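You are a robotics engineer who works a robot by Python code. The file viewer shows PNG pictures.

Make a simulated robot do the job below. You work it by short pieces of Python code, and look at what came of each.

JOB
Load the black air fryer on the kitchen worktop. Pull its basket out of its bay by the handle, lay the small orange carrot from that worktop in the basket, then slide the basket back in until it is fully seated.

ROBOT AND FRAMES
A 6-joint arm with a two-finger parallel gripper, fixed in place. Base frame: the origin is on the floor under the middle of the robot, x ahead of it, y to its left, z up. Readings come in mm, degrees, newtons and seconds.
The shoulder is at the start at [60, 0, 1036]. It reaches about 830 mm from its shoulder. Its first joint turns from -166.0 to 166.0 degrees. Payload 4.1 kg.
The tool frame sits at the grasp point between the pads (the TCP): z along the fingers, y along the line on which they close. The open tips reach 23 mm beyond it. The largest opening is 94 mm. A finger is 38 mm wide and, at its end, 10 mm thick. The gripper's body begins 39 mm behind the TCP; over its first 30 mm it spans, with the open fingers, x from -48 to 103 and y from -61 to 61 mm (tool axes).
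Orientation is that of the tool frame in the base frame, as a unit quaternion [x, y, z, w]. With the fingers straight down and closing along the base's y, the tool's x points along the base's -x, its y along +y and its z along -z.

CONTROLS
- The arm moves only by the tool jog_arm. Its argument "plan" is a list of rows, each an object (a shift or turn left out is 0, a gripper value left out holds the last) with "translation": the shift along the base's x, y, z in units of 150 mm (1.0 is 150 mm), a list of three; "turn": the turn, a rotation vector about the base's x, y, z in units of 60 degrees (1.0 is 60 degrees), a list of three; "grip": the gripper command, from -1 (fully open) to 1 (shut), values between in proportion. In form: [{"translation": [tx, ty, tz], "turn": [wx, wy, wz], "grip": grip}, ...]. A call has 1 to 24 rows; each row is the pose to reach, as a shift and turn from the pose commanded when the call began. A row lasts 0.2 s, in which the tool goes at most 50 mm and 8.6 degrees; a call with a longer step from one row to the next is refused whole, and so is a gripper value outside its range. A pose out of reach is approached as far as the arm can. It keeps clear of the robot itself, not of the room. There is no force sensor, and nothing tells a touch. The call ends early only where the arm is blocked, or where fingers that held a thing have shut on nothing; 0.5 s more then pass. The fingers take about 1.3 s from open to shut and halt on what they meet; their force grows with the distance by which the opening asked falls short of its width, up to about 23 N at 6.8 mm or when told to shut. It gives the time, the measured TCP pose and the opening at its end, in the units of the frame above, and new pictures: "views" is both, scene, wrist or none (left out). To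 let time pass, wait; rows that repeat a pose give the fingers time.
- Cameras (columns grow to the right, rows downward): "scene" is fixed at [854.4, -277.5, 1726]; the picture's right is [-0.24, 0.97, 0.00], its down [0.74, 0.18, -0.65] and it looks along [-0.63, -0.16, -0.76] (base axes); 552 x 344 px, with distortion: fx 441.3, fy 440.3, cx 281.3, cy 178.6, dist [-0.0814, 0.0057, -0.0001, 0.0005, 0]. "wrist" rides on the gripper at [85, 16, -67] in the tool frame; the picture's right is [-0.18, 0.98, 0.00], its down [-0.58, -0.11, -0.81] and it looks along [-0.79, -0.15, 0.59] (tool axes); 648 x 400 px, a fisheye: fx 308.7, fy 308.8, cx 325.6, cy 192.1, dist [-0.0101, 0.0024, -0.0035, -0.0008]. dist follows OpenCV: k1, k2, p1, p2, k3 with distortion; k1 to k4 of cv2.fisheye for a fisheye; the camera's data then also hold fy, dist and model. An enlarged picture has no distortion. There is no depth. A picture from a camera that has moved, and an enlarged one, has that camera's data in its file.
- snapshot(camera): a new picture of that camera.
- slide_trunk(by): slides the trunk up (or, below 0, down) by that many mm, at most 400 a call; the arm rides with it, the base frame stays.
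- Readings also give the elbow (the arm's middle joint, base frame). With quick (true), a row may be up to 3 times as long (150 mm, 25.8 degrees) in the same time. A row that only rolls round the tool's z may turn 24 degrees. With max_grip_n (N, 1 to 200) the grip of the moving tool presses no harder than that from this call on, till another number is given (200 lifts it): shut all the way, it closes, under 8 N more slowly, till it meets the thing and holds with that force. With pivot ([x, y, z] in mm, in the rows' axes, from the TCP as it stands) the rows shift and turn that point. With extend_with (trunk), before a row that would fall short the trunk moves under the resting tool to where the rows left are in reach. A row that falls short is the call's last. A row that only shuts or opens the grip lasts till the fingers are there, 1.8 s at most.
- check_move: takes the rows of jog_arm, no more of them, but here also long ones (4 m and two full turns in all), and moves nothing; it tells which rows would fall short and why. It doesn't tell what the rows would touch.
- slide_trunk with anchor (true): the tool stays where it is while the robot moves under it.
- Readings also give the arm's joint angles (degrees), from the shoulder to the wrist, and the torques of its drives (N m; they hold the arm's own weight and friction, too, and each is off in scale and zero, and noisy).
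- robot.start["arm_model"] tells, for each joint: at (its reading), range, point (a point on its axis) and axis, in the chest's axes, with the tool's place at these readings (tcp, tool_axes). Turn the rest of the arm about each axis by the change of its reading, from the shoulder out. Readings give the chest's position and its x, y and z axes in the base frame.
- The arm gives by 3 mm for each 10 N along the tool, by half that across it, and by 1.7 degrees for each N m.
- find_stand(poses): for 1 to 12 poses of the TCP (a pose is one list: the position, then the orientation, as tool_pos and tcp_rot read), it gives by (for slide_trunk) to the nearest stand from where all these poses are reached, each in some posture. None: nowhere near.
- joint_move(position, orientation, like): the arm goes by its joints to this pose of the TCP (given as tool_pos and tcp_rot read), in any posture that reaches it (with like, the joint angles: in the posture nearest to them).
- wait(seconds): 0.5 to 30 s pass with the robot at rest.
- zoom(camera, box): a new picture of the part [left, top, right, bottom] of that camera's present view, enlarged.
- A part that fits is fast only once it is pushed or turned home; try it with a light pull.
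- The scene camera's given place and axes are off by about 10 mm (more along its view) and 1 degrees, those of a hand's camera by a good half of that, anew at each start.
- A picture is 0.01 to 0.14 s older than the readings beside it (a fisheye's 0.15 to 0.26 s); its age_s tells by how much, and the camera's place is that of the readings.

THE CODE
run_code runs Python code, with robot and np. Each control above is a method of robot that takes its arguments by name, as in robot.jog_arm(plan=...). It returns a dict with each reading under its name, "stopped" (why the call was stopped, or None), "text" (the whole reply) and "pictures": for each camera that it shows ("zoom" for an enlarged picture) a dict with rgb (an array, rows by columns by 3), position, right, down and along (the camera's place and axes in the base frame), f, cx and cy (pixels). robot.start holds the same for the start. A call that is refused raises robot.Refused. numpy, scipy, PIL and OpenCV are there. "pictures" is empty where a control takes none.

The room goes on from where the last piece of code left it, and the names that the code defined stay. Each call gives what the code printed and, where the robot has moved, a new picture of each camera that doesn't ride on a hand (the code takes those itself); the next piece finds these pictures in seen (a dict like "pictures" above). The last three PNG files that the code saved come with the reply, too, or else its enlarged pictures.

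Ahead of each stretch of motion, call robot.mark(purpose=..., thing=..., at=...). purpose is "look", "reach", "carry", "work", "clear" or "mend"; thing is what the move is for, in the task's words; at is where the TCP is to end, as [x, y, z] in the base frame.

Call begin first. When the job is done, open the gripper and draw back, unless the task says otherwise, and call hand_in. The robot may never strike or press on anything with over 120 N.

Request:
begin()

```text
The code runs in /workdir/runs/start0.
time: 0.0
tool_pos: [427.4, -210.1, 1160.6]
tcp_rot: [0.0, 1.0, 0.0, 0.0]
width: 94.2
joint angles: [29.8, 8.9, 0.0, 87.3, 0.0, 83.8, -29.8]
joint torques: [-1.12, -12.83, 1.28, -8.48, 0.05, -0.02, 0.05]
elbow: [134.2, -42.2, 1342.3]
trunk travel left (down, up): [-466.0, 124.0]
chest position: [0.3, 0.2, 1035.6]
chest axes: [[1.0, 0.0, 0.0], [0.0, 1.0, 0.0], [0.0, 0.0, 1.0]]
at 0 s; pictures: scene
```

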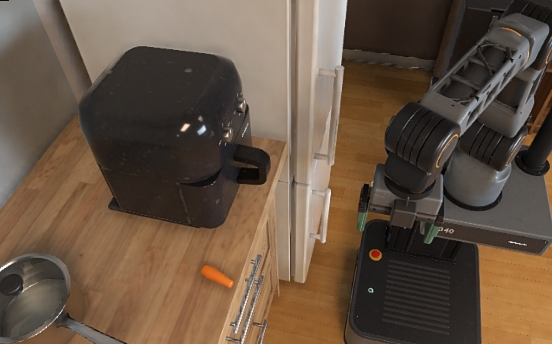

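```python
import json
print({k:v for k,v in robot.start.items() if k not in('pictures',)})
from PIL import Image
def save(p,name,scale=1):
    im=Image.fromarray(p['rgb'] if isinstance(p,dict) else p)
    if scale!=1: im=im.resize((int(im.width*scale),int(im.height*scale)),Image.LANCZOS)
    im.save(name)
s=robot.snapshot(camera='scene'); S0=s['pictures']['scene']
w=robot.snapshot(camera='wrist'); W0=w['pictures']['wrist']
print({k:v for k,v in S0.items() if k!='rgb'});print({k:v for k,v in W0.items() if k!='rgb'})
save(S0,'s0.png',2.5); save(W0,'w0.png',2)
z=robot.zoom(camera='scene',box=[170,90,310,240]); Z0=z['pictures']['zoom']; print({k:v for k,v in Z0.items() if k!='rgb'},Z0['rgb'].shape)
save(Z0,'z0.png',1.5)
```

```text
{'stopped': None, 'text': 'time: 0.0\ntool_pos: [427.4, -210.1, 1160.6]\ntcp_rot: [0.0, 1.0, 0.0, 0.0]\nwidth: 94.2\njoint angles: [29.8, 8.9, 0.0, 87.3, 0.0, 83.8, -29.8]\njoint torques: [-1.12, -12.83, 1.28, -8.48, 0.05, -0.02, 0.05]\nelbow: [134.2, -42.2, 1342.3]\ntrunk travel left (down, up): [-466.0, 124.0]\nchest position: [0.3, 0.2, 1035.6]\nchest axes: [[1.0, 0.0, 0.0], [0.0, 1.0, 0.0], [0.0, 0.0, 1.0]]', 'time': 0.0, 'tool_pos': [427.4, -210.1, 1160.6], 'tcp_rot': [0.0, 1.0, 0.0, 0.0], 'width': 94.2, 'joint angles': [29.8, 8.9, 0.0, 87.3, 0.0, 83.8, -29.8], 'joint torques': [-1.12, -12.83, 1.28, -8.48, 0.05, -0.02, 0.05], 'elbow': [134.2, -42.2, 1342.3], 'trunk travel left (down, up)': [-466.0, 124.0], 'chest position': [0.3, 0.2, 1035.6], 'chest axes': [[1.0, 0.0, 0.0], [0.0, 1.0, 0.0], [0.0, 0.0, 1.0]], 'arm_model': {'at': [29.81, 8.95, 0.0, 87.26, -0.01, 83.79, -29.81], 'range': [[-164.0, 164.0], [-84.0, 118.0], [0.0, 0.0], [2.0, 147.0], [-164.0, 164.0], [-115.0, 115.0], [-172.0, 172.0]], 'point': [[60.0, 0.0, -160.8], [60.0, 0.0, 0.1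], [72.7, -7.3, 92.6], [133.2, -42.0, 302.8], [229.6, -97.2, 327.1], [427.1, -210.4, 302.3], [427.1, -210.4, 232.3]], 'axis': [[0.0, 0.0, -1.0], [0.4972, 0.8676, 0.0], [0.0, 0.0, 0.0], [0.4972, 0.8676, 0.0], [0.8625, -0.4943, -0.1083], [0.4972, 0.8677, -0.0001], [-0.0001, 0.0, -1.0]], 'slides': [False, False, False, False, False, False, False], 'tcp': [427.1, -210.4, 125.3], 'tool_axes': [[-1.0, 0.0001, 0.0001], [0.0001, 1.0, 0.0], [-0.0001, 0.0, -1.0]]}}
{'position': array([ 854.4, -277.5, 1726. ]), 'right': array([-0.2439,  0.9698,  0.    ]), 'down': array([ 0.7352,  0.1849, -0.6521]), 'along': array([-0.6324, -0.159 , -0.7581]), 'f': 441.3, 'cx': 281.3, 'cy': 178.6, 'fy': 440.3, 'dist': array([-0.0814,  0.0057, -0.0001,  0.0005,  0.    ]), 'model': 'radial', 'age_s': 0.033}
{'position': array([ 342.7, -194.5, 1228.3]), 'right': array([1.826e-01, 9.832e-01, 5.000e-04]), 'down': array([ 0.582 , -0.1085,  0.806 ]), 'along': array([ 0.7925, -0.1469, -0.592 ]), 'f': 308.7, 'cx': 325.6, 'cy': 192.1, 'fy': 308.8, 'dist': array([-0.0101,  0.0024, -0.0035, -0.0008]), 'model': 'fisheye', 'age_s': 0.216}
{'position': array([ 854.4, -277.5, 1726. ]), 'right': array([-0.2439,  0.9698,  0.    ]), 'down': array([ 0.7352,  0.1849, -0.6521]), 'along': array([-0.6324, -0.159 , -0.7581]), 'f': 1009.2, 'cx': 371.4, 'cy': 204.8, 'age_s': 0.033} (347, 552, 3)
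at 0 s; pictures: s0.png, w0.png, z0.png
```

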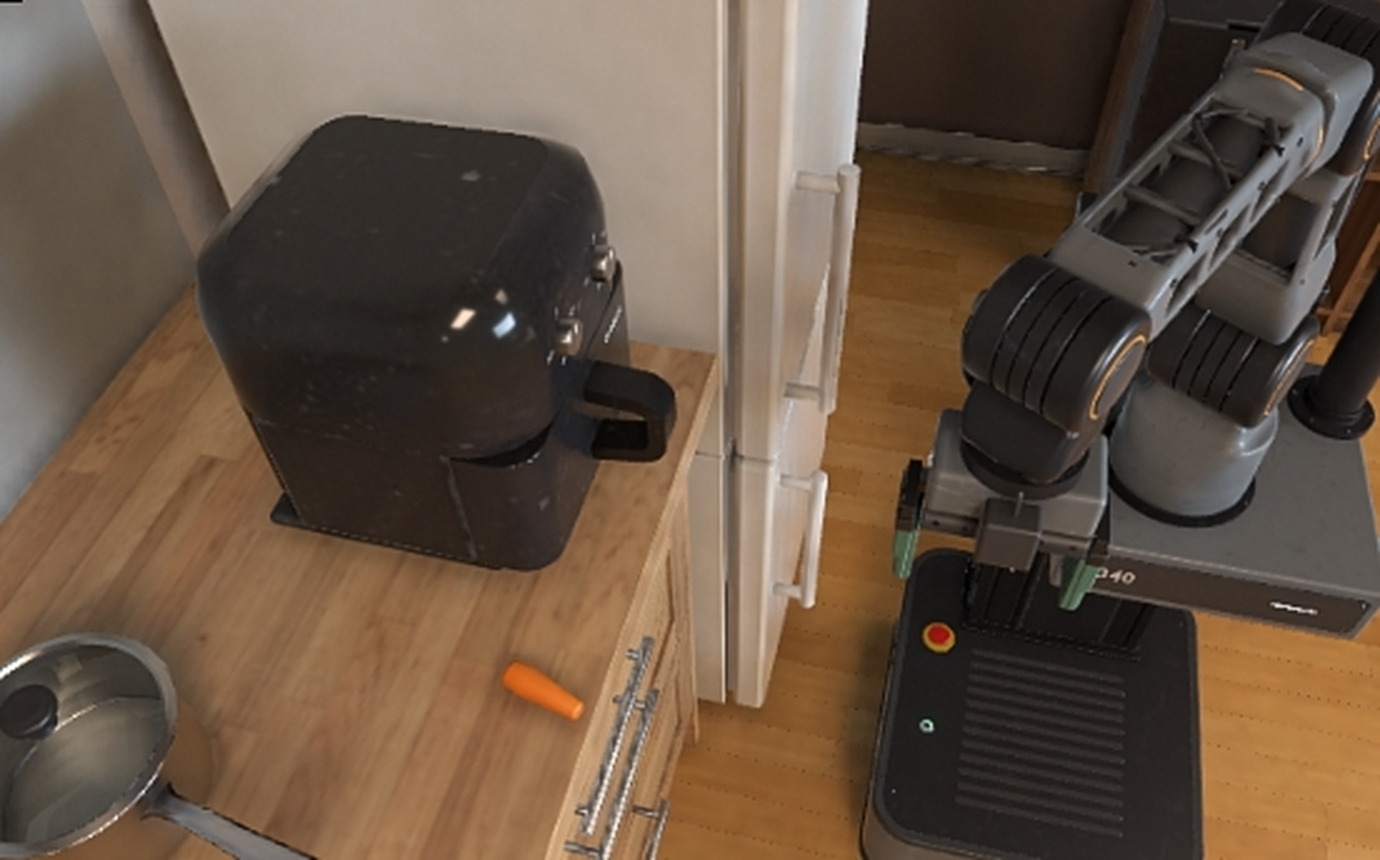

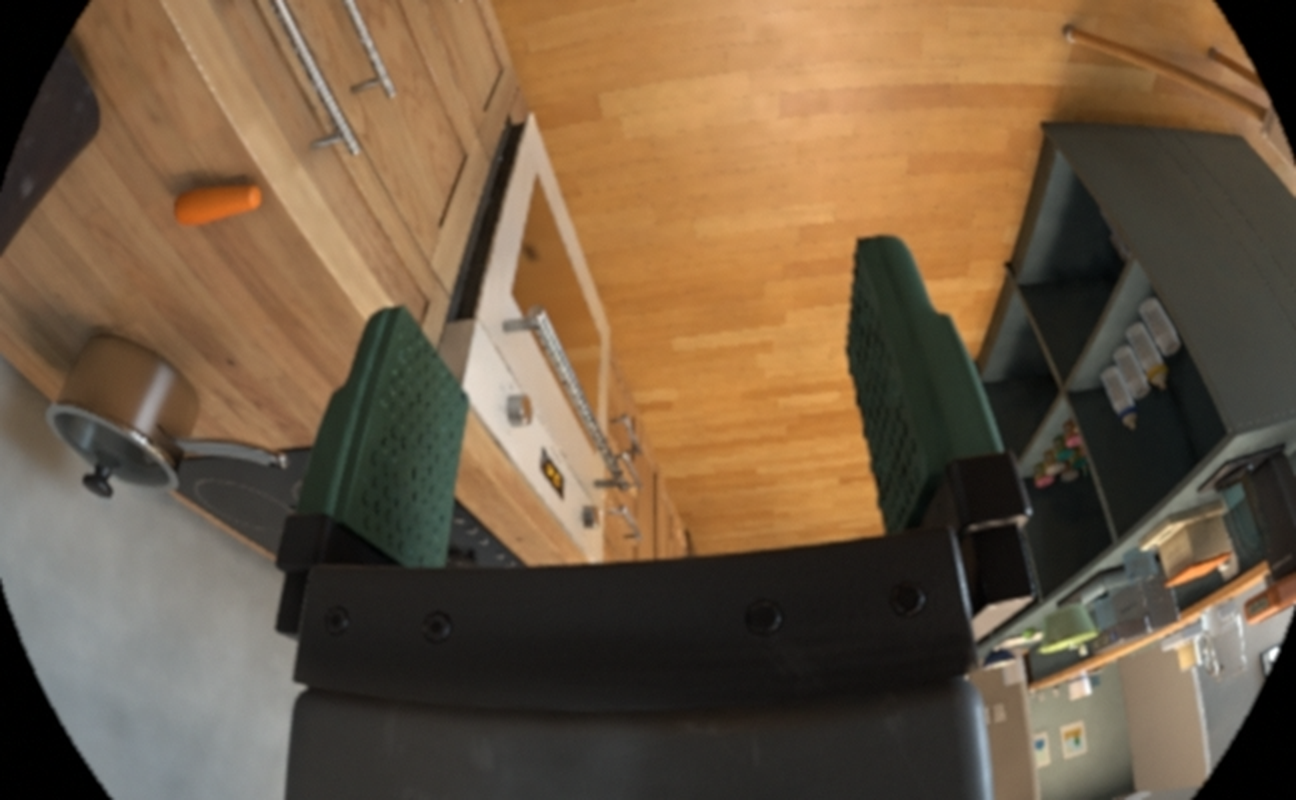

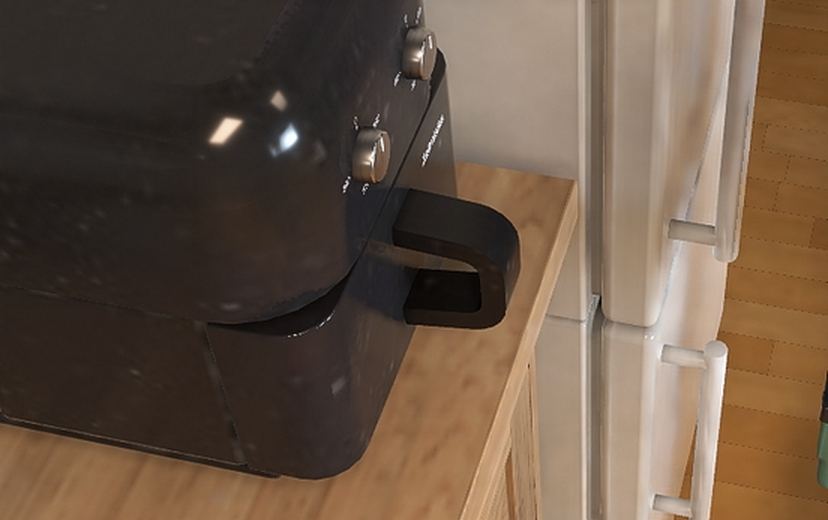

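```python
import cv2
from scipy.spatial.transform import Rotation as R
def ray(p,u,v):
    f=p['f'];fy=p.get('fy',f)
    K=np.array([[f,0,p['cx']],[0,fy,p['cy']],[0,0,1.]])
    pt=np.array([[[u,v]]],float)
    m=p.get('model')
    if m=='fisheye':
        x=(u-p['cx'])/f;y=(v-p['cy'])/fy;rd=np.hypot(x,y);th=rd;k=p['dist']
        for i in range(30): th=rd/(1+k[0]*th**2+k[1]*th**4+k[2]*th**6+k[3]*th**8)
        d=np.array([np.sin(th)*x/rd,np.sin(th)*y/rd,np.cos(th)])
    elif m=='radial':
        x,y=cv2.undistortPoints(pt,K,np.array(p['dist']))[0,0]; d=np.array([x,y,1])
    else: d=np.array([(u-p['cx'])/f,(v-p['cy'])/fy,1])
    d=d[0]*np.array(p['right'])+d[1]*np.array(p['down'])+d[2]*np.array(p['along'])
    return np.array(p['position'],float),d/np.linalg.norm(d)
def proj(p,P):
    d=np.array(P,float)-p['position'];x,y,z=d@p['right'],d@p['down'],d@p['along']
    f=p['f'];fy=p.get('fy',f);m=p.get('model')
    if m=='fisheye':
        r=np.hypot(x,y);th=np.arctan2(r,z);k=p['dist'];rd=th*(1+k[0]*th**2+k[1]*th**4+k[2]*th**6+k[3]*th**8)
        return np.array([p['cx']+f*rd*x/r,p['cy']+fy*rd*y/r])
    x/=z;y/=z
    if m=='radial':
        k=p['dist'];r2=x*x+y*y;g=1+k[0]*r2+k[1]*r2*r2
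        x,y=x*g+2*k[2]*x*y+k[3]*(r2+2*x*x),y*g+k[2]*(r2+2*y*y)+2*k[3]*x*y
    return np.array([p['cx']+f*x,p['cy']+fy*y])
def onz(p,u,v,z):
    o,d=ray(p,u,v);return o+d*(z-o[2])/d[2]
def onax(p,u,v,ax,val):
    o,d=ray(p,u,v);return o+d*(val-o[ax])/d[ax]
def tri(*rs):
    A=np.zeros((3,3));b=np.zeros(3)
    for o,d in rs:
        M=np.eye(3)-np.outer(d,d);A+=M;b+=M@o
    P=np.linalg.solve(A,b)
    return P.round(1),[round(float(np.linalg.norm(np.cross(P-o,d))),1) for o,d in rs]
np.set_printoptions(suppress=True,precision=3)
def px(u,v,s): return ((u+.5)/s-.5,(v+.5)/s-.5)
print('tip',tri(ray(S0,*px(578,710,2.5)),ray(W0,*px(255,197,2))))
print('fat',tri(ray(S0,*px(510,674,2.5)),ray(W0,*px(179,211,2))))
def zoom(cam,box,name,sc=2):
    p=robot.zoom(camera=cam,box=box)['pictures']['zoom']; save(p,name,sc); return p
def gam(p,name,sc=2,g=0.5):
    save((255*(p['rgb']/255.)**g).astype(np.uint8),name,sc)
ZC=zoom('scene',[175,245,275,307],'zc.png')
ZH=zoom('scene',[195,135,287,192],'zh.png'); gam(ZH,'zh.png')
ZW=zoom('wrist',[20,10,220,135],'zw.png')
for p in (ZC,ZH,ZW): print({k:v for k,v in p.items() if k!='rgb'},p['rgb'].shape)
```

```text
tip (array([ 484.2, -474.6,  939.9]), [3.4, 3.4])
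fat (array([ 468.9, -536.5,  946. ]), [4.8, 4.8])
{'position': array([ 854.4, -277.5, 1726. ]), 'right': array([-0.244,  0.97 ,  0.   ]), 'down': array([ 0.735,  0.185, -0.652]), 'along': array([-0.632, -0.159, -0.758]), 'f': 2405.1, 'cx': 586.5, 'cy': -363.3, 'age_s': 0.033} (347, 552, 3)
{'position': array([ 854.4, -277.5, 1726. ]), 'right': array([-0.244,  0.97 ,  0.   ]), 'down': array([ 0.735,  0.185, -0.652]), 'along': array([-0.632, -0.159, -0.758]), 'f': 2636.4, 'cx': 517.6, 'cy': 263.9, 'age_s': 0.033} (347, 552, 3)
{'position': array([ 342.7, -194.5, 1228.3]), 'right': array([0.183, 0.983, 0.001]), 'down': array([ 0.582, -0.108,  0.806]), 'along': array([ 0.792, -0.147, -0.592]), 'f': 332.4, 'cx': 712.8, 'cy': 712.8, 'age_s': 0.216} (648, 648, 3)
at 0 s; pictures: zc.png, zh.png, zw.png
```

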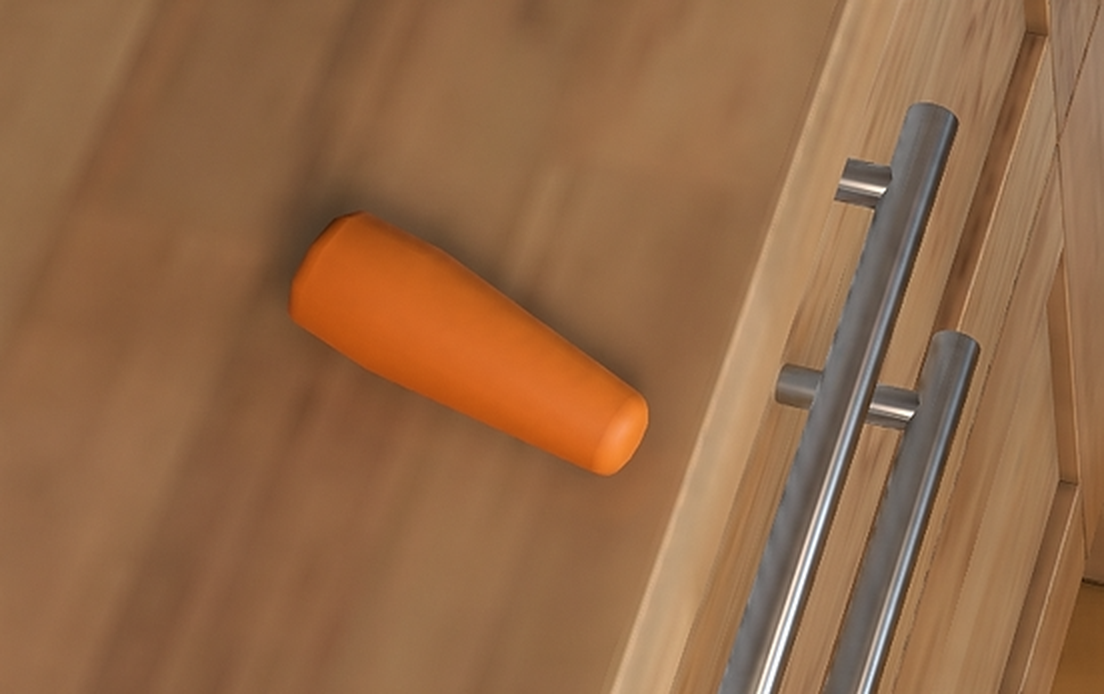

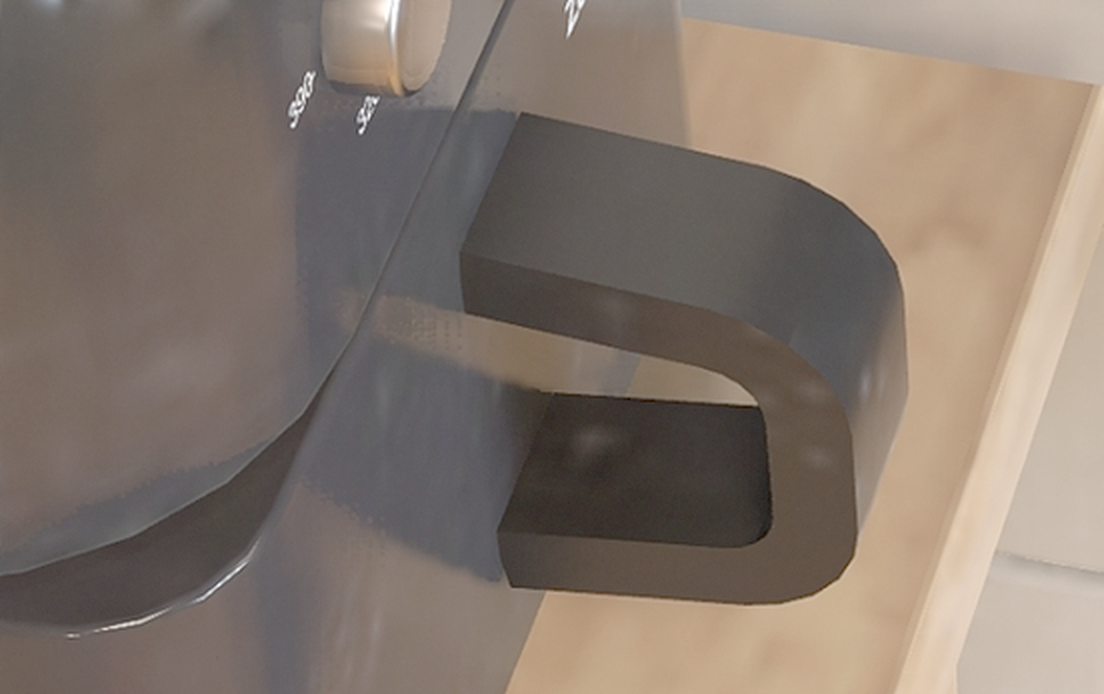

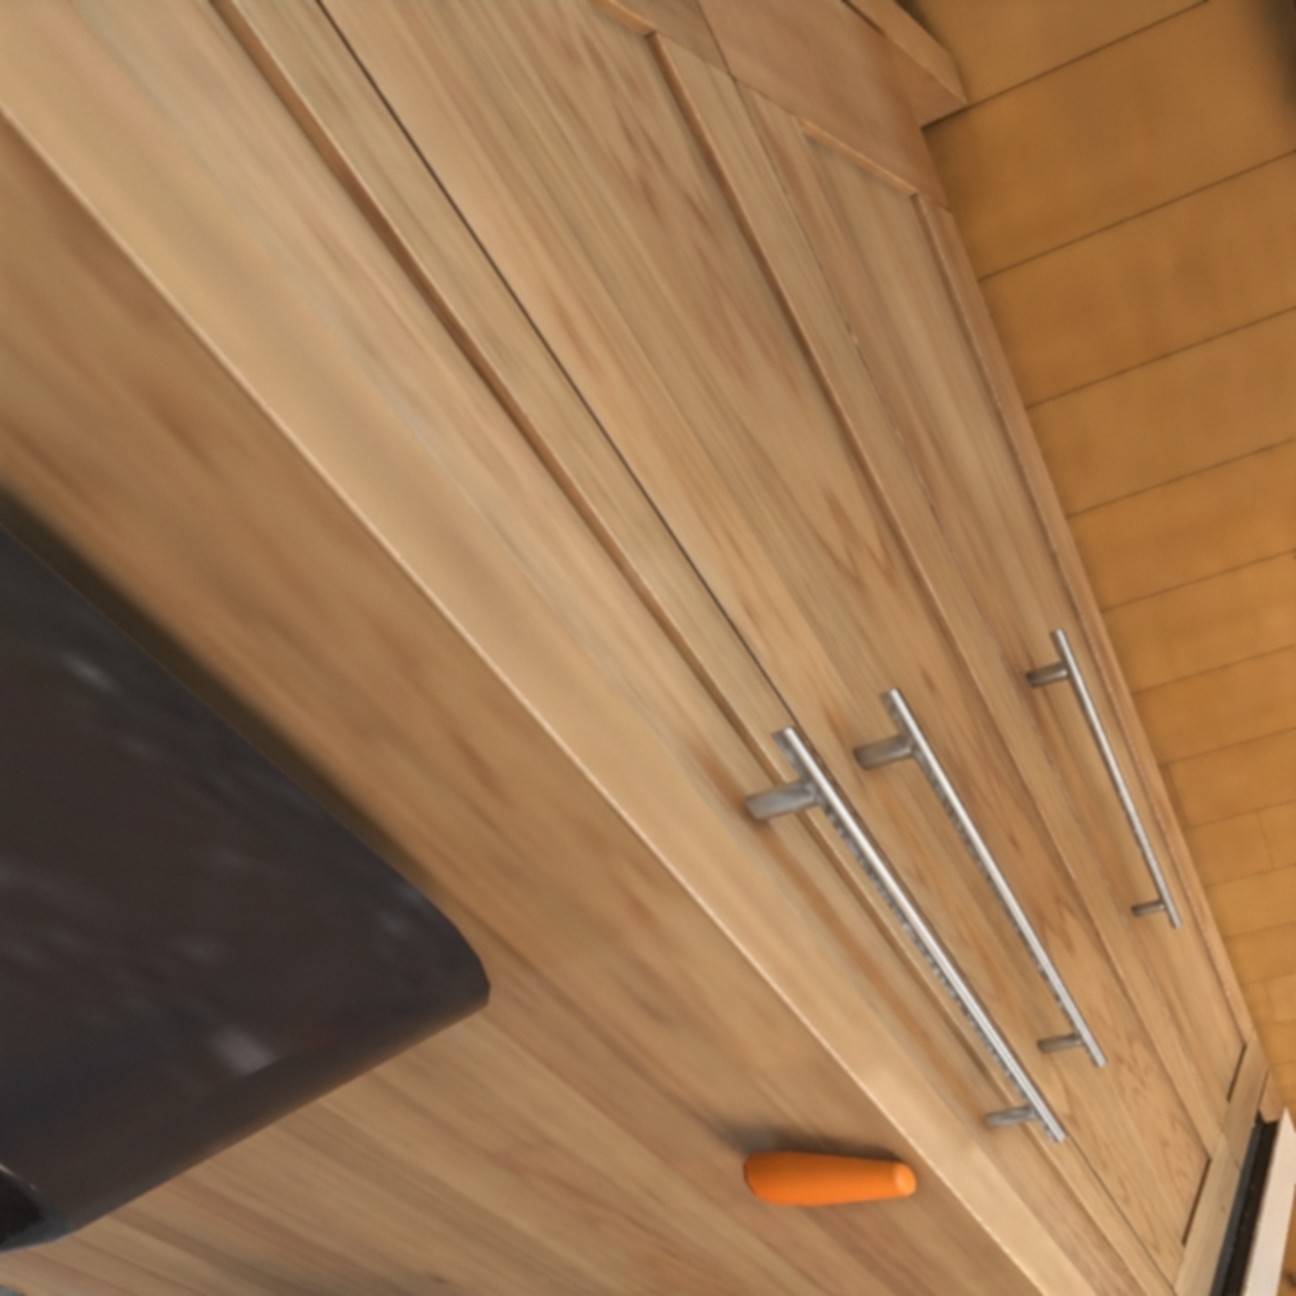

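```python
print('tip',tri(ray(ZC,*px(626,435,2)),ray(ZW,*px(905,1180,2))))
print('bar1 end',tri(ray(ZC,*px(933,113,2)),ray(ZW,*px(783,733,2))))
print('bar2 end',tri(ray(ZC,*px(957,340,2)),ray(ZW,*px(889,692,2))))
for z in (920,935):
  print(z,'edge S',onz(ZC,*px(838,0,2),z),onz(ZC,*px(610,690,2),z),onz(ZH,*px(1093,85,2),z))
  print('edge W',onz(ZW,*px(0,110,2),z),onz(ZW,*px(1043,1290,2),z))
ZG=zoom('scene',[350,175,450,250],'zg.png')
ZF=zoom('scene',[90,130,280,240],'zf.png',2.5); gam(ZF,'zf.png',2.5,0.6)
ZT=zoom('scene',[70,35,280,170],'zt.png',2.5); gam(ZT,'zt.png',2.5,0.6)
for y in (-210.1-47-5,-210.1+47+5): print(2*proj(ZG,[427.4,y,1160.6-23]))
```

```text
tip (array([ 484.6, -473.8,  940. ]), [4.1, 4.1])
bar1 end (array([ 347.9, -460.1,  835.2]), [4.6, 4.6])
bar2 end (array([ 347.1, -460.1,  737.3]), [6.8, 6.8])
920 edge S [ 379.75  -464.506  920.   ] [ 525.757 -462.59   920.   ] [  55.752 -465.462  920.   ]
edge W [ 236.86  -482.025  920.   ] [ 573.988 -475.921  920.   ]
935 edge S [ 388.583 -461.025  935.   ] [ 531.874 -459.145  935.   ] [  70.615 -461.964  935.   ]
edge W [ 242.01  -468.036  935.   ] [ 562.735 -462.228  935.   ]
[130.744 441.396]
[727.35  561.802]
at 0 s; pictures: zg.png, zf.png, zt.png
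```

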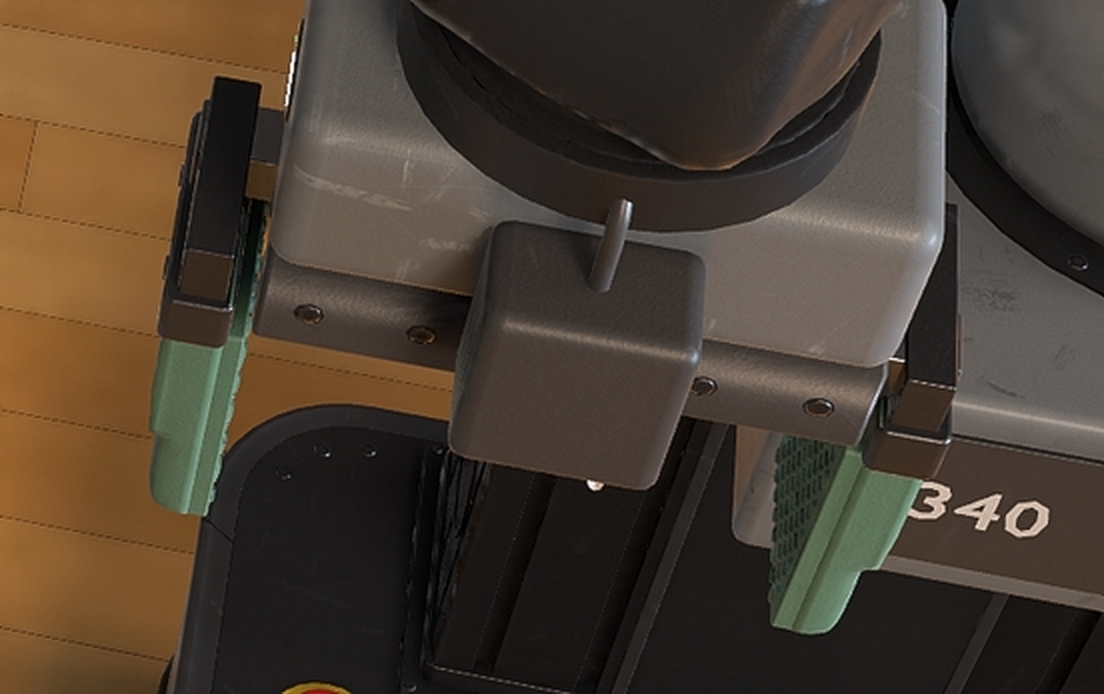

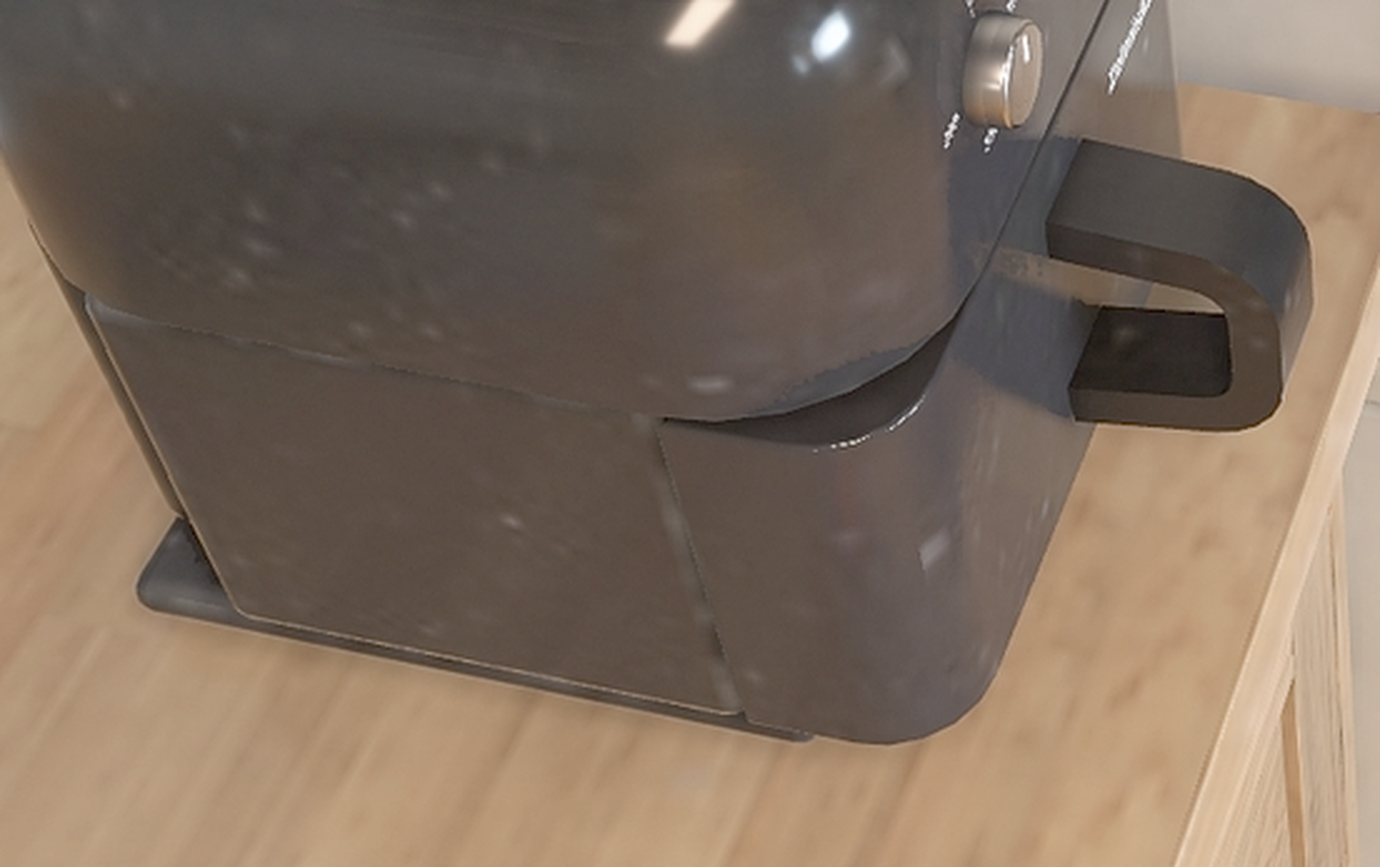

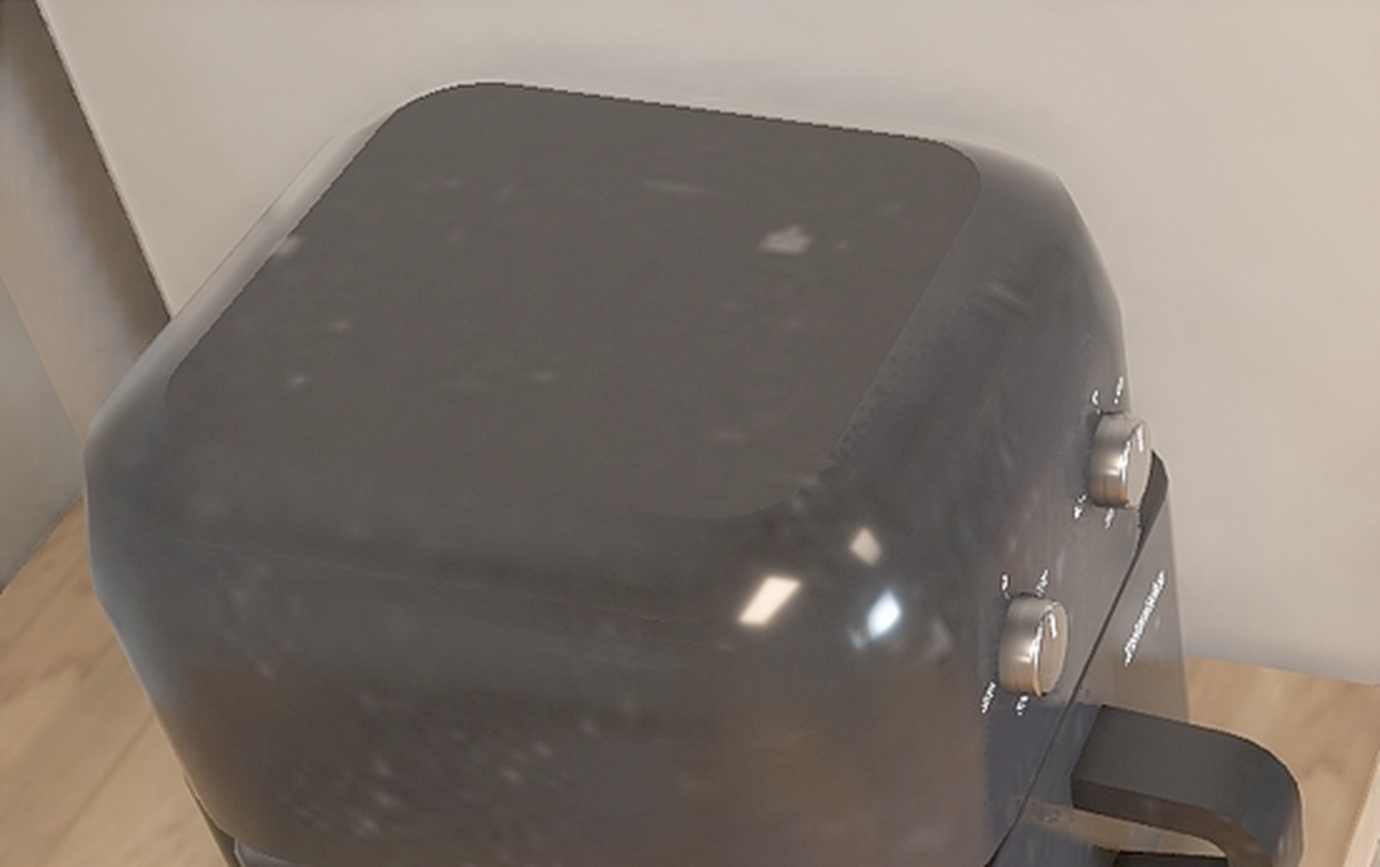

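```python
def ang(a,b): d=b-a; return round(float(np.degrees(np.arctan2(d[1],d[0]))),1)
a,b=onz(ZF,*px(1003,655,2.5),930),onz(ZF,*px(1093,428,2.5),930);print('front bottom',a,b,ang(b,a))
a,b=onz(ZF,*px(245,616,2.5),930),onz(ZF,*px(735,714,2.5),930);print('side bottom',a,b,ang(a,b))
a,b=onz(ZW,*px(0,522,2),930),onz(ZW,*px(420,890,2),930);print('front bottom W',a,b,ang(a,b))
for z in (1200,1240):
  a,b=onz(ZT,*px(520,84,2.5),z),onz(ZT,*px(920,139,2.5),z);print('top far',a,b,ang(a,b))
  a,b=onz(ZT,*px(970,210,2.5),z),onz(ZT,*px(840,445,2.5),z);print('top front',a,b,ang(a,b))
for y in (-530,-540,-550):
  print(y,[onax(ZH,*px(u,v,2),1,y).round() for u,v in [(520,112),(461,252),(464,312),(498,530),(511,586)]])
ZWG=zoom('wrist',[130,100,300,300],'zwg.png',1.6)
ZWG2=zoom('wrist',[380,90,550,290],'zwg2.png',1.6)
ZB=zoom('scene',[335,160,552,344],'zb.png',2.5)
```

```text
front bottom [ 326.364 -534.212  930.   ] [ 231.669 -535.014  930.   ] 0.5
side bottom [ 370.107 -769.84   930.   ] [ 367.48  -606.664  930.   ] 90.9
front bottom W [ 273.705 -566.839  930.   ] [ 353.94  -565.926  930.   ] 0.7
top far [ 119.39  -763.257 1200.   ] [ 117.039 -618.581 1200.   ] 90.9
top front [ 151.227 -588.717 1200.   ] [ 273.058 -586.322 1200.   ] 1.1
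top far [ 175.284 -726.317 1240.   ] [ 173.112 -592.644 1240.   ] 90.9
top front [ 204.7   -565.051 1240.   ] [ 317.266 -562.838 1240.   ] 1.1
-530 [array([ 227., -530., 1061.]), array([ 261., -530., 1060.]), array([ 263., -530., 1046.]), array([ 260., -530.,  983.]), array([ 257., -530.,  964.])]
-540 [array([ 203., -540., 1035.]), array([ 238., -540., 1033.]), array([ 240., -540., 1020.]), array([ 236., -540.,  954.]), array([ 233., -540.,  934.])]
-550 [array([ 178., -550., 1009.]), array([ 214., -550., 1007.]), array([ 216., -550.,  993.]), array([ 213., -550.,  925.]), array([ 209., -550.,  903.])]
at 0 s; pictures: zwg.png, zwg2.png, zb.png
```

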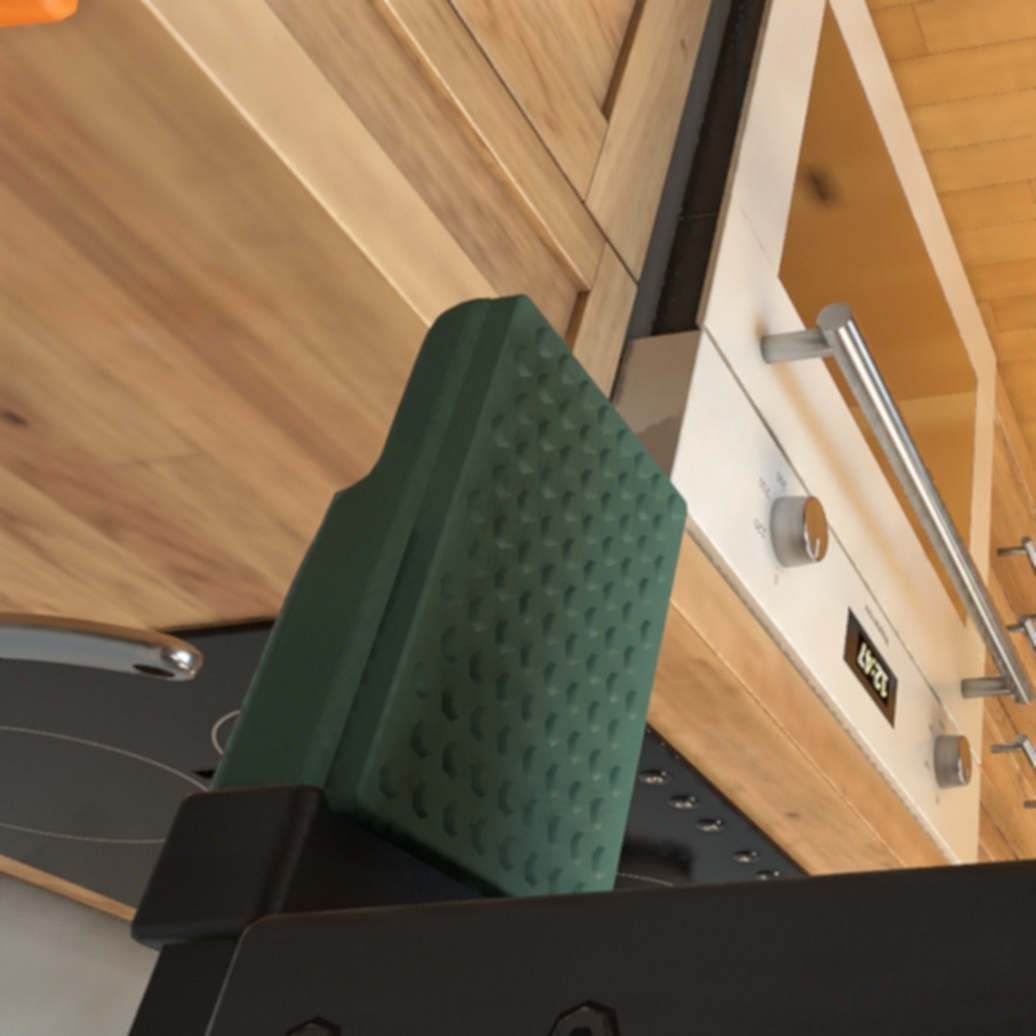

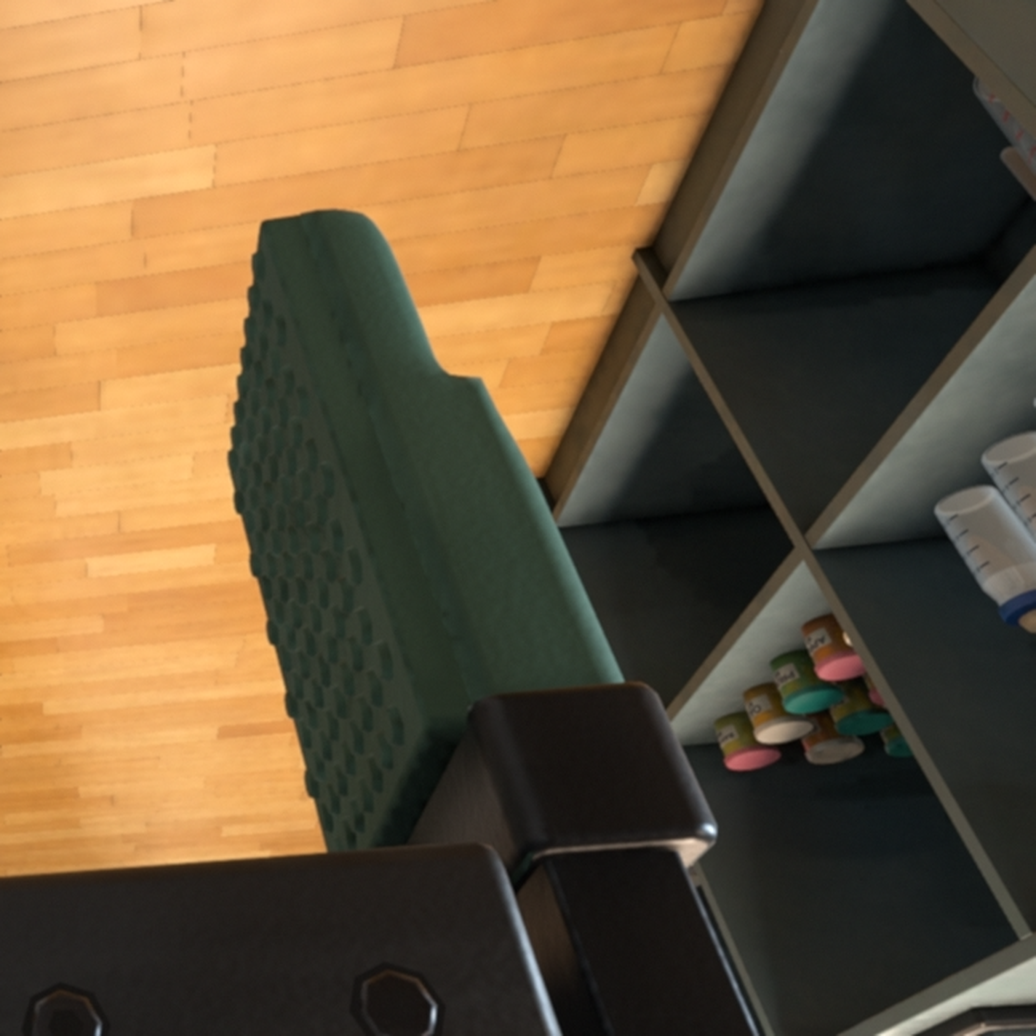

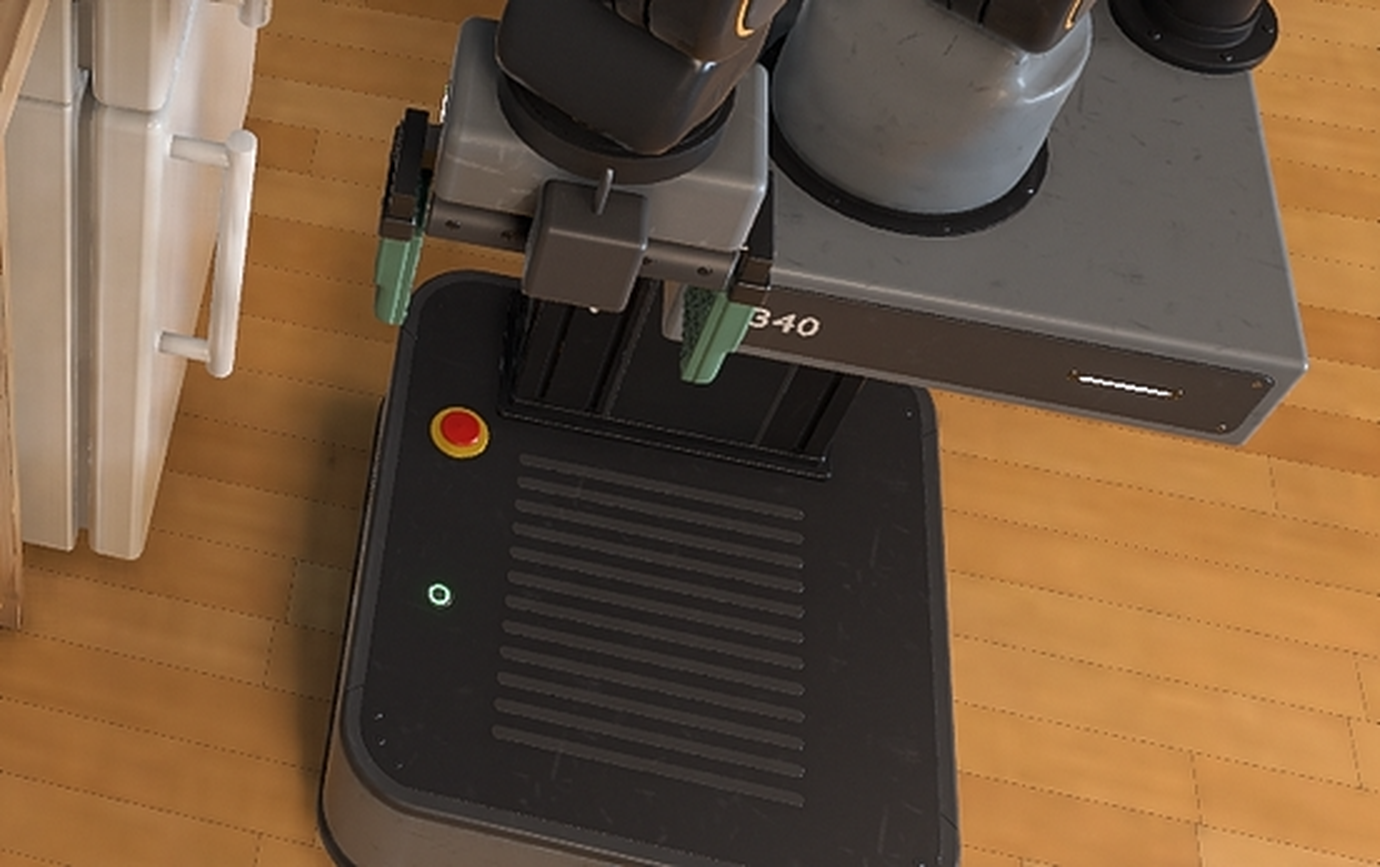

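```python
from scipy.optimize import least_squares
T0=(np.array(robot.start['tool_pos']),R.from_quat(robot.start['tcp_rot']))
for p in (W0,ZW,ZWG,ZWG2): p['T']=T0
def cor(p,X):
    q=dict(p)
    if 'T' in p:
        Rt=p['T'][1]; dt=Rt.apply(X[6:9]); dr=R.from_rotvec(Rt.apply(np.radians(X[9:12])))
    else: dt=X[0:3]; dr=R.from_rotvec(np.radians(X[3:6]))
    q['position']=p['position']+dt
    for k in('right','down','along'): q[k]=dr.apply(np.array(p[k],float))
    return q
def tp(T,v): return T[0]+T[1].apply(v)
known=[(ZWG,px(524,294,1.6),tp(T0,[19,-47.5,23]),1.),(ZWG,px(686,502,1.6),tp(T0,[-19,-47.5,23]),1.),
(ZWG2,px(262,222,1.6),tp(T0,[19,47.5,23]),1.),(ZWG2,px(232,458,1.6),tp(T0,[-19,47.5,23]),1.),
(ZG,px(207,514,2),tp(T0,[-19,-47.5,23]),1.),(ZG,px(772,627,2),tp(T0,[-19,47.5,23]),1.)]
shared={'tip':[(ZC,px(626,435,2)),(ZW,px(905,1180,2))],'b1':[(ZC,px(933,118,2)),(ZW,px(783,733,2))],'b2':[(ZC,px(957,345,2)),(ZW,px(889,692,2))]}
edge=[(ZC,px(850,0,2)),(ZC,px(610,690,2)),(ZH,px(1093,85,2)),(ZW,px(0,108,2)),(ZW,px(1045,1290,2))]
def res(X):
    r=[*(X[0:3]/8),*(X[3:6]/.7),*(X[6:9]/4),*(X[9:12]/.4)]
    for p,uv,P,s in known:
        o,d=ray(cor(p,X),*uv); r+=list(np.cross(P-o,d)/s)
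    for k,ob in shared.items():
        rs=[ray(cor(p,X),*uv) for p,uv in ob]
        A=sum(np.eye(3)-np.outer(d,d) for o,d in rs);b=sum((np.eye(3)-np.outer(d,d))@o for o,d in rs);P=np.linalg.solve(A,b)
        for o,d in rs: r+=list(np.cross(P-o,d)/1.)
    for p,uv in edge:
        P=onz(cor(p,X),*uv,X[12]); r.append((P[1]-X[13]-np.radians(X[14])*(P[0]-300))/1.)
    return np.array(r)
X=np.zeros(15);X[12:14]=[920,-478]
print(res(X)[12:30].reshape(-1,3))
so=least_squares(res,X,diff_step=None);X=so.x;print(X,so.cost);print(np.sqrt(np.diag(np.linalg.inv(so.jac.T@so.jac))))
def C(p): return cor(p,X)
def T3(*ob): return tri(*[ray(C(p),*uv) for p,uv in ob])
for k in shared: print(k,T3(*shared[k]))
for z in (935,940,945,950):
    print(z,onz(C(ZF),*px(1003,655,2.5),z),onz(C(ZF),*px(1093,428,2.5),z),onz(C(ZW),*px(0,522,2),z),onz(C(ZW),*px(420,890,2),z))
for y in (-540,-545,-550):
  print(y,[onax(C(ZH),*px(u,v,2),1,y).round() for u,v in [(520,112),(461,252),(464,312),(498,530),(511,586)]])
```

```text
[[ -5.222 -10.407   3.458]
 [ -4.149  -8.041   0.85 ]
 [ -4.259 -11.399  -7.095]
 [ -3.58   -7.535  -6.743]
 [  8.607   5.681  -5.776]
 [ 10.032   5.978  -5.789]]
[   4.261    0.8     -4.631   -0.92     0.062    0.316   12.758    5.581
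    2.328   -0.442   -0.261    0.103  903.758 -482.513    0.757] 11.766708282531445
[5.463 4.921 6.053 0.364 0.417 0.369 1.188 0.99  1.112 0.318 0.319 0.31
 4.416 3.579 0.38 ]
tip (array([ 481.2, -490.6,  915.8]), [0.2, 0.2])
b1 (array([ 334.1, -481.5,  793.2]), [0.0, 0.0])
b2 (array([ 332.8, -481.8,  687.4]), [0.1, 0.1])
935 [ 334.436 -547.398  935.   ] [ 240.231 -548.753  935.   ] [ 264.027 -545.934  935.   ] [ 341.482 -545.634  935.   ]
940 [ 337.769 -545.677  940.   ] [ 244.163 -547.023  940.   ] [ 265.16 -539.8   940.  ] [ 341.283 -539.504  940.   ]
945 [ 341.103 -543.956  945.   ] [ 248.095 -545.293  945.   ] [ 266.293 -533.665  945.   ] [ 341.085 -533.375  945.   ]
950 [ 344.436 -542.235  950.   ] [ 252.028 -543.564  950.   ] [ 267.425 -527.53   950.   ] [ 340.887 -527.245  950.   ]
-540 [array([ 240., -540., 1070.]), array([ 273., -540., 1068.]), array([ 276., -540., 1055.]), array([ 274., -540.,  996.]), array([ 272., -540.,  977.])]
-545 [array([ 228., -545., 1057.]), array([ 262., -545., 1055.]), array([ 265., -545., 1042.]), array([ 263., -545.,  982.]), array([ 261., -545.,  963.])]
-550 [array([ 217., -550., 1045.]), array([ 251., -550., 1043.]), array([ 253., -550., 1030.]), array([ 252., -550.,  968.]), array([ 250., -550.,  949.])]
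at 0 s; pictures: none, as the robot has not moved
```

```python
for p,uv,P,s in known:
    Q=onax(p,*uv,1,P[1]); print(T0[1].inv().apply(Q-T0[0]), T0[1].inv().apply(P-T0[0]))
for p in (ZWG,ZWG2,ZG): print({k:v for k,v in p.items() if k not in('rgb','T')},p['rgb'].shape)
for p,uv,P,s in known[:4]:
    o,d=ray(p,*uv); print(2*proj(W0,o+100*d),2*proj(W0,P))
# screws on the rail
for uv in [(336,621),(437,626),(763,617),(908,598)]:
    o,d=ray(W0,*px(*uv,2)); 
    print([T0[1].inv().apply(onax(W0,*px(*uv,2),0,427.4-x)-T0[0]).round(1) for x in (20,25,30)])
for uv in [(308,314),(421,335),(704,386),(818,407)]:
    print([T0[1].inv().apply(onax(ZG,*px(*uv,2),0,427.4+x)-T0[0]).round(1) for x in (20,25,30)])
```

```text
[ 12.133 -47.5    12.631] [ 19.  -47.5  23. ]
[-20.985 -47.5    13.31 ] [-19.  -47.5  23. ]
[-14.935  47.5    43.374] [19.  47.5 23. ]
[-57.816  47.5    43.608] [-19.   47.5  23. ]
[-155.737  -47.5   -180.755] [-19.  -47.5  23. ]
[-52.244  47.5   -34.611] [-19.   47.5  23. ]
{'position': array([ 342.7, -194.5, 1228.3]), 'right': array([0.183, 0.983, 0.001]), 'down': array([ 0.582, -0.108,  0.806]), 'along': array([ 0.792, -0.147, -0.592]), 'f': 819.0, 'cx': 677.1, 'cy': 295.8, 'age_s': 0.216} (648, 648, 3)
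{'position': array([ 342.7, -194.5, 1228.3]), 'right': array([0.183, 0.983, 0.001]), 'down': array([ 0.582, -0.108,  0.806]), 'along': array([ 0.792, -0.147, -0.592]), 'f': 771.5, 'cx': -109.2, 'cy': 331.4, 'age_s': 0.216} (648, 648, 3)
{'position': array([ 854.4, -277.5, 1726. ]), 'right': array([-0.244,  0.97 ,  0.   ]), 'down': array([ 0.735,  0.185, -0.652]), 'along': array([-0.632, -0.159, -0.758]), 'f': 2006.9, 'cx': -269.5, 'cy': 16.5, 'age_s': 0.033} (347, 552, 3)
[403.768 304.787] [402.357 244.947]
[469.482 397.205] [473.036 359.813]
[856.837 238.761] [890.888 172.042]
[847.144 349.223] [875.722 311.746]
[array([ 20. , -38.1, -51.8]), array([ 25. , -33.9, -53. ]), array([ 30. , -29.8, -54.3])]
[array([ 20. , -22.4, -51.5]), array([ 25. , -19.5, -52.7]), array([ 30. , -16.5, -54. ])]
[array([ 20. ,  15.5, -51.3]), array([ 25. ,  15.5, -52.5]), array([ 30. ,  15.5, -53.8])]
[array([ 20. ,  31.2, -51.1]), array([ 25. ,  30. , -52.4]), array([ 30. ,  28.8, -53.7])]
[array([-20. , -29.8, -48.2]), array([-25. , -30.2, -54.6]), array([-30. , -30.7, -60.9])]
[array([-20. , -11.9, -48.5]), array([-25. , -12.5, -54.8]), array([-30. , -13.2, -61.2])]
[array([-20. ,  32.2, -49.6]), array([-25. ,  31. , -55.9]), array([-30. ,  29.8, -62.2])]
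[array([-20. ,  49.7, -49.9]), array([-25. ,  48.2, -56.2]), array([-30. ,  46.8, -62.5])]
at 0 s; pictures: none, as the robot has not moved
```

```python
for uv in [(461,252),(690,300),(770,335),(830,390),(853,450),(857,540),(835,585),(780,604),(511,586),(464,312),(720,372),(763,415),(771,520),(740,547)]:
    print(uv,onax(C(ZH),*px(*uv,2),0,261).round())
def ori(tilt,yaw):  # yaw about z from the start pose; tilt swings the fingers away from the camera side
    return R.from_euler('z',yaw,degrees=True)*R.from_quat([0,1,0,0])*R.from_euler('y',-tilt,degrees=True)
print(ori(40,-89.2).as_matrix().T)
cur={'p':T0[0].copy(),'R':T0[1],'g':-1}
def rows_for(poses):
    out=[]
    for P,Rr,g in poses:
        r={'translation':[float(v) for v in (np.array(P)-cur['p'])/150],'turn':[float(v) for v in np.degrees((Rr*cur['R'].inv()).as_rotvec())/60]}
        if g is not None: r['grip']=float(g)
        out.append(r)
    return out
Rg=ori(40,-89.2)
print(robot.check_move(plan=rows_for([([243,-420,1110],Rg,None),([244,-490,1030],Rg,None),([242,-350,1030],Rg,None),([241,-290,1030],Rg,None)]))['text'])
am=robot.start['arm_model']
def fk(q,chest=(0.3,0.2,1035.6)):
    M=np.eye(4);pts=[]
    for i in range(7):
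        a=np.array(am['axis'][i]);p=np.array(am['point'][i]);pts.append((M@np.r_[p,1])[:3]+chest)
        if np.linalg.norm(a)<.5: continue
        Rm=R.from_rotvec(a/np.linalg.norm(a)*np.radians(q[i]-am['at'][i])).as_matrix();A=np.eye(4);A[:3,:3]=Rm;A[:3,3]=p-Rm@p;M=M@A
    return (M@np.r_[am['tcp'],1])[:3]+chest,R.from_matrix(M[:3,:3]@np.array(am['tool_axes']).T),pts
def ik(P,Rr,q0,chest=(0.3,0.2,1035.6)):
    def f(q):
        p,r,_=fk(q,chest);return np.r_[p-P,200*(r*Rr.inv()).as_rotvec(),q[2]]
    return least_squares(f,q0).x
q=np.array(am['at'])
for P in ([243,-420,1110],[244,-490,1030],[242,-350,1030],[241,-290,1030]):
    q=ik(P,Rg,q);print(q.round(),fk(q)[2][3].round())
```

```text
(461, 252) [ 261. -546. 1054.]
(690, 300) [ 261. -504. 1052.]
(770, 335) [ 261. -489. 1047.]
(830, 390) [ 261. -479. 1035.]
(853, 450) [ 261. -475. 1020.]
(857, 540) [ 261. -476.  996.]
(835, 585) [ 261. -480.  982.]
(780, 604) [ 261. -491.  973.]
(511, 586) [ 261. -545.  963.]
(464, 312) [ 261. -547. 1038.]
(720, 372) [ 261. -499. 1035.]
(763, 415) [ 261. -492. 1025.]
(771, 520) [ 261. -492.  997.]
(740, 547) [ 261. -498.  987.]
[[-0.011  0.766 -0.643]
 [ 1.     0.014  0.   ]
 [ 0.009 -0.643 -0.766]]
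every row is in reach
[ 59.  -1.  -0. 114. -34.  35.  52.] [  77.  -28. 1348.]
[ 64.  16.  -0. 109. -42.  24.  59.] [ 112. -108. 1326.]
[ 53.  -4.   0. 133. -55.  28.  81.] [  68.  -10. 1350.]
[ 45. -13.   0. 142. -55.  33.  88.] [  36.   24. 1348.]
at 0 s; pictures: scene
```

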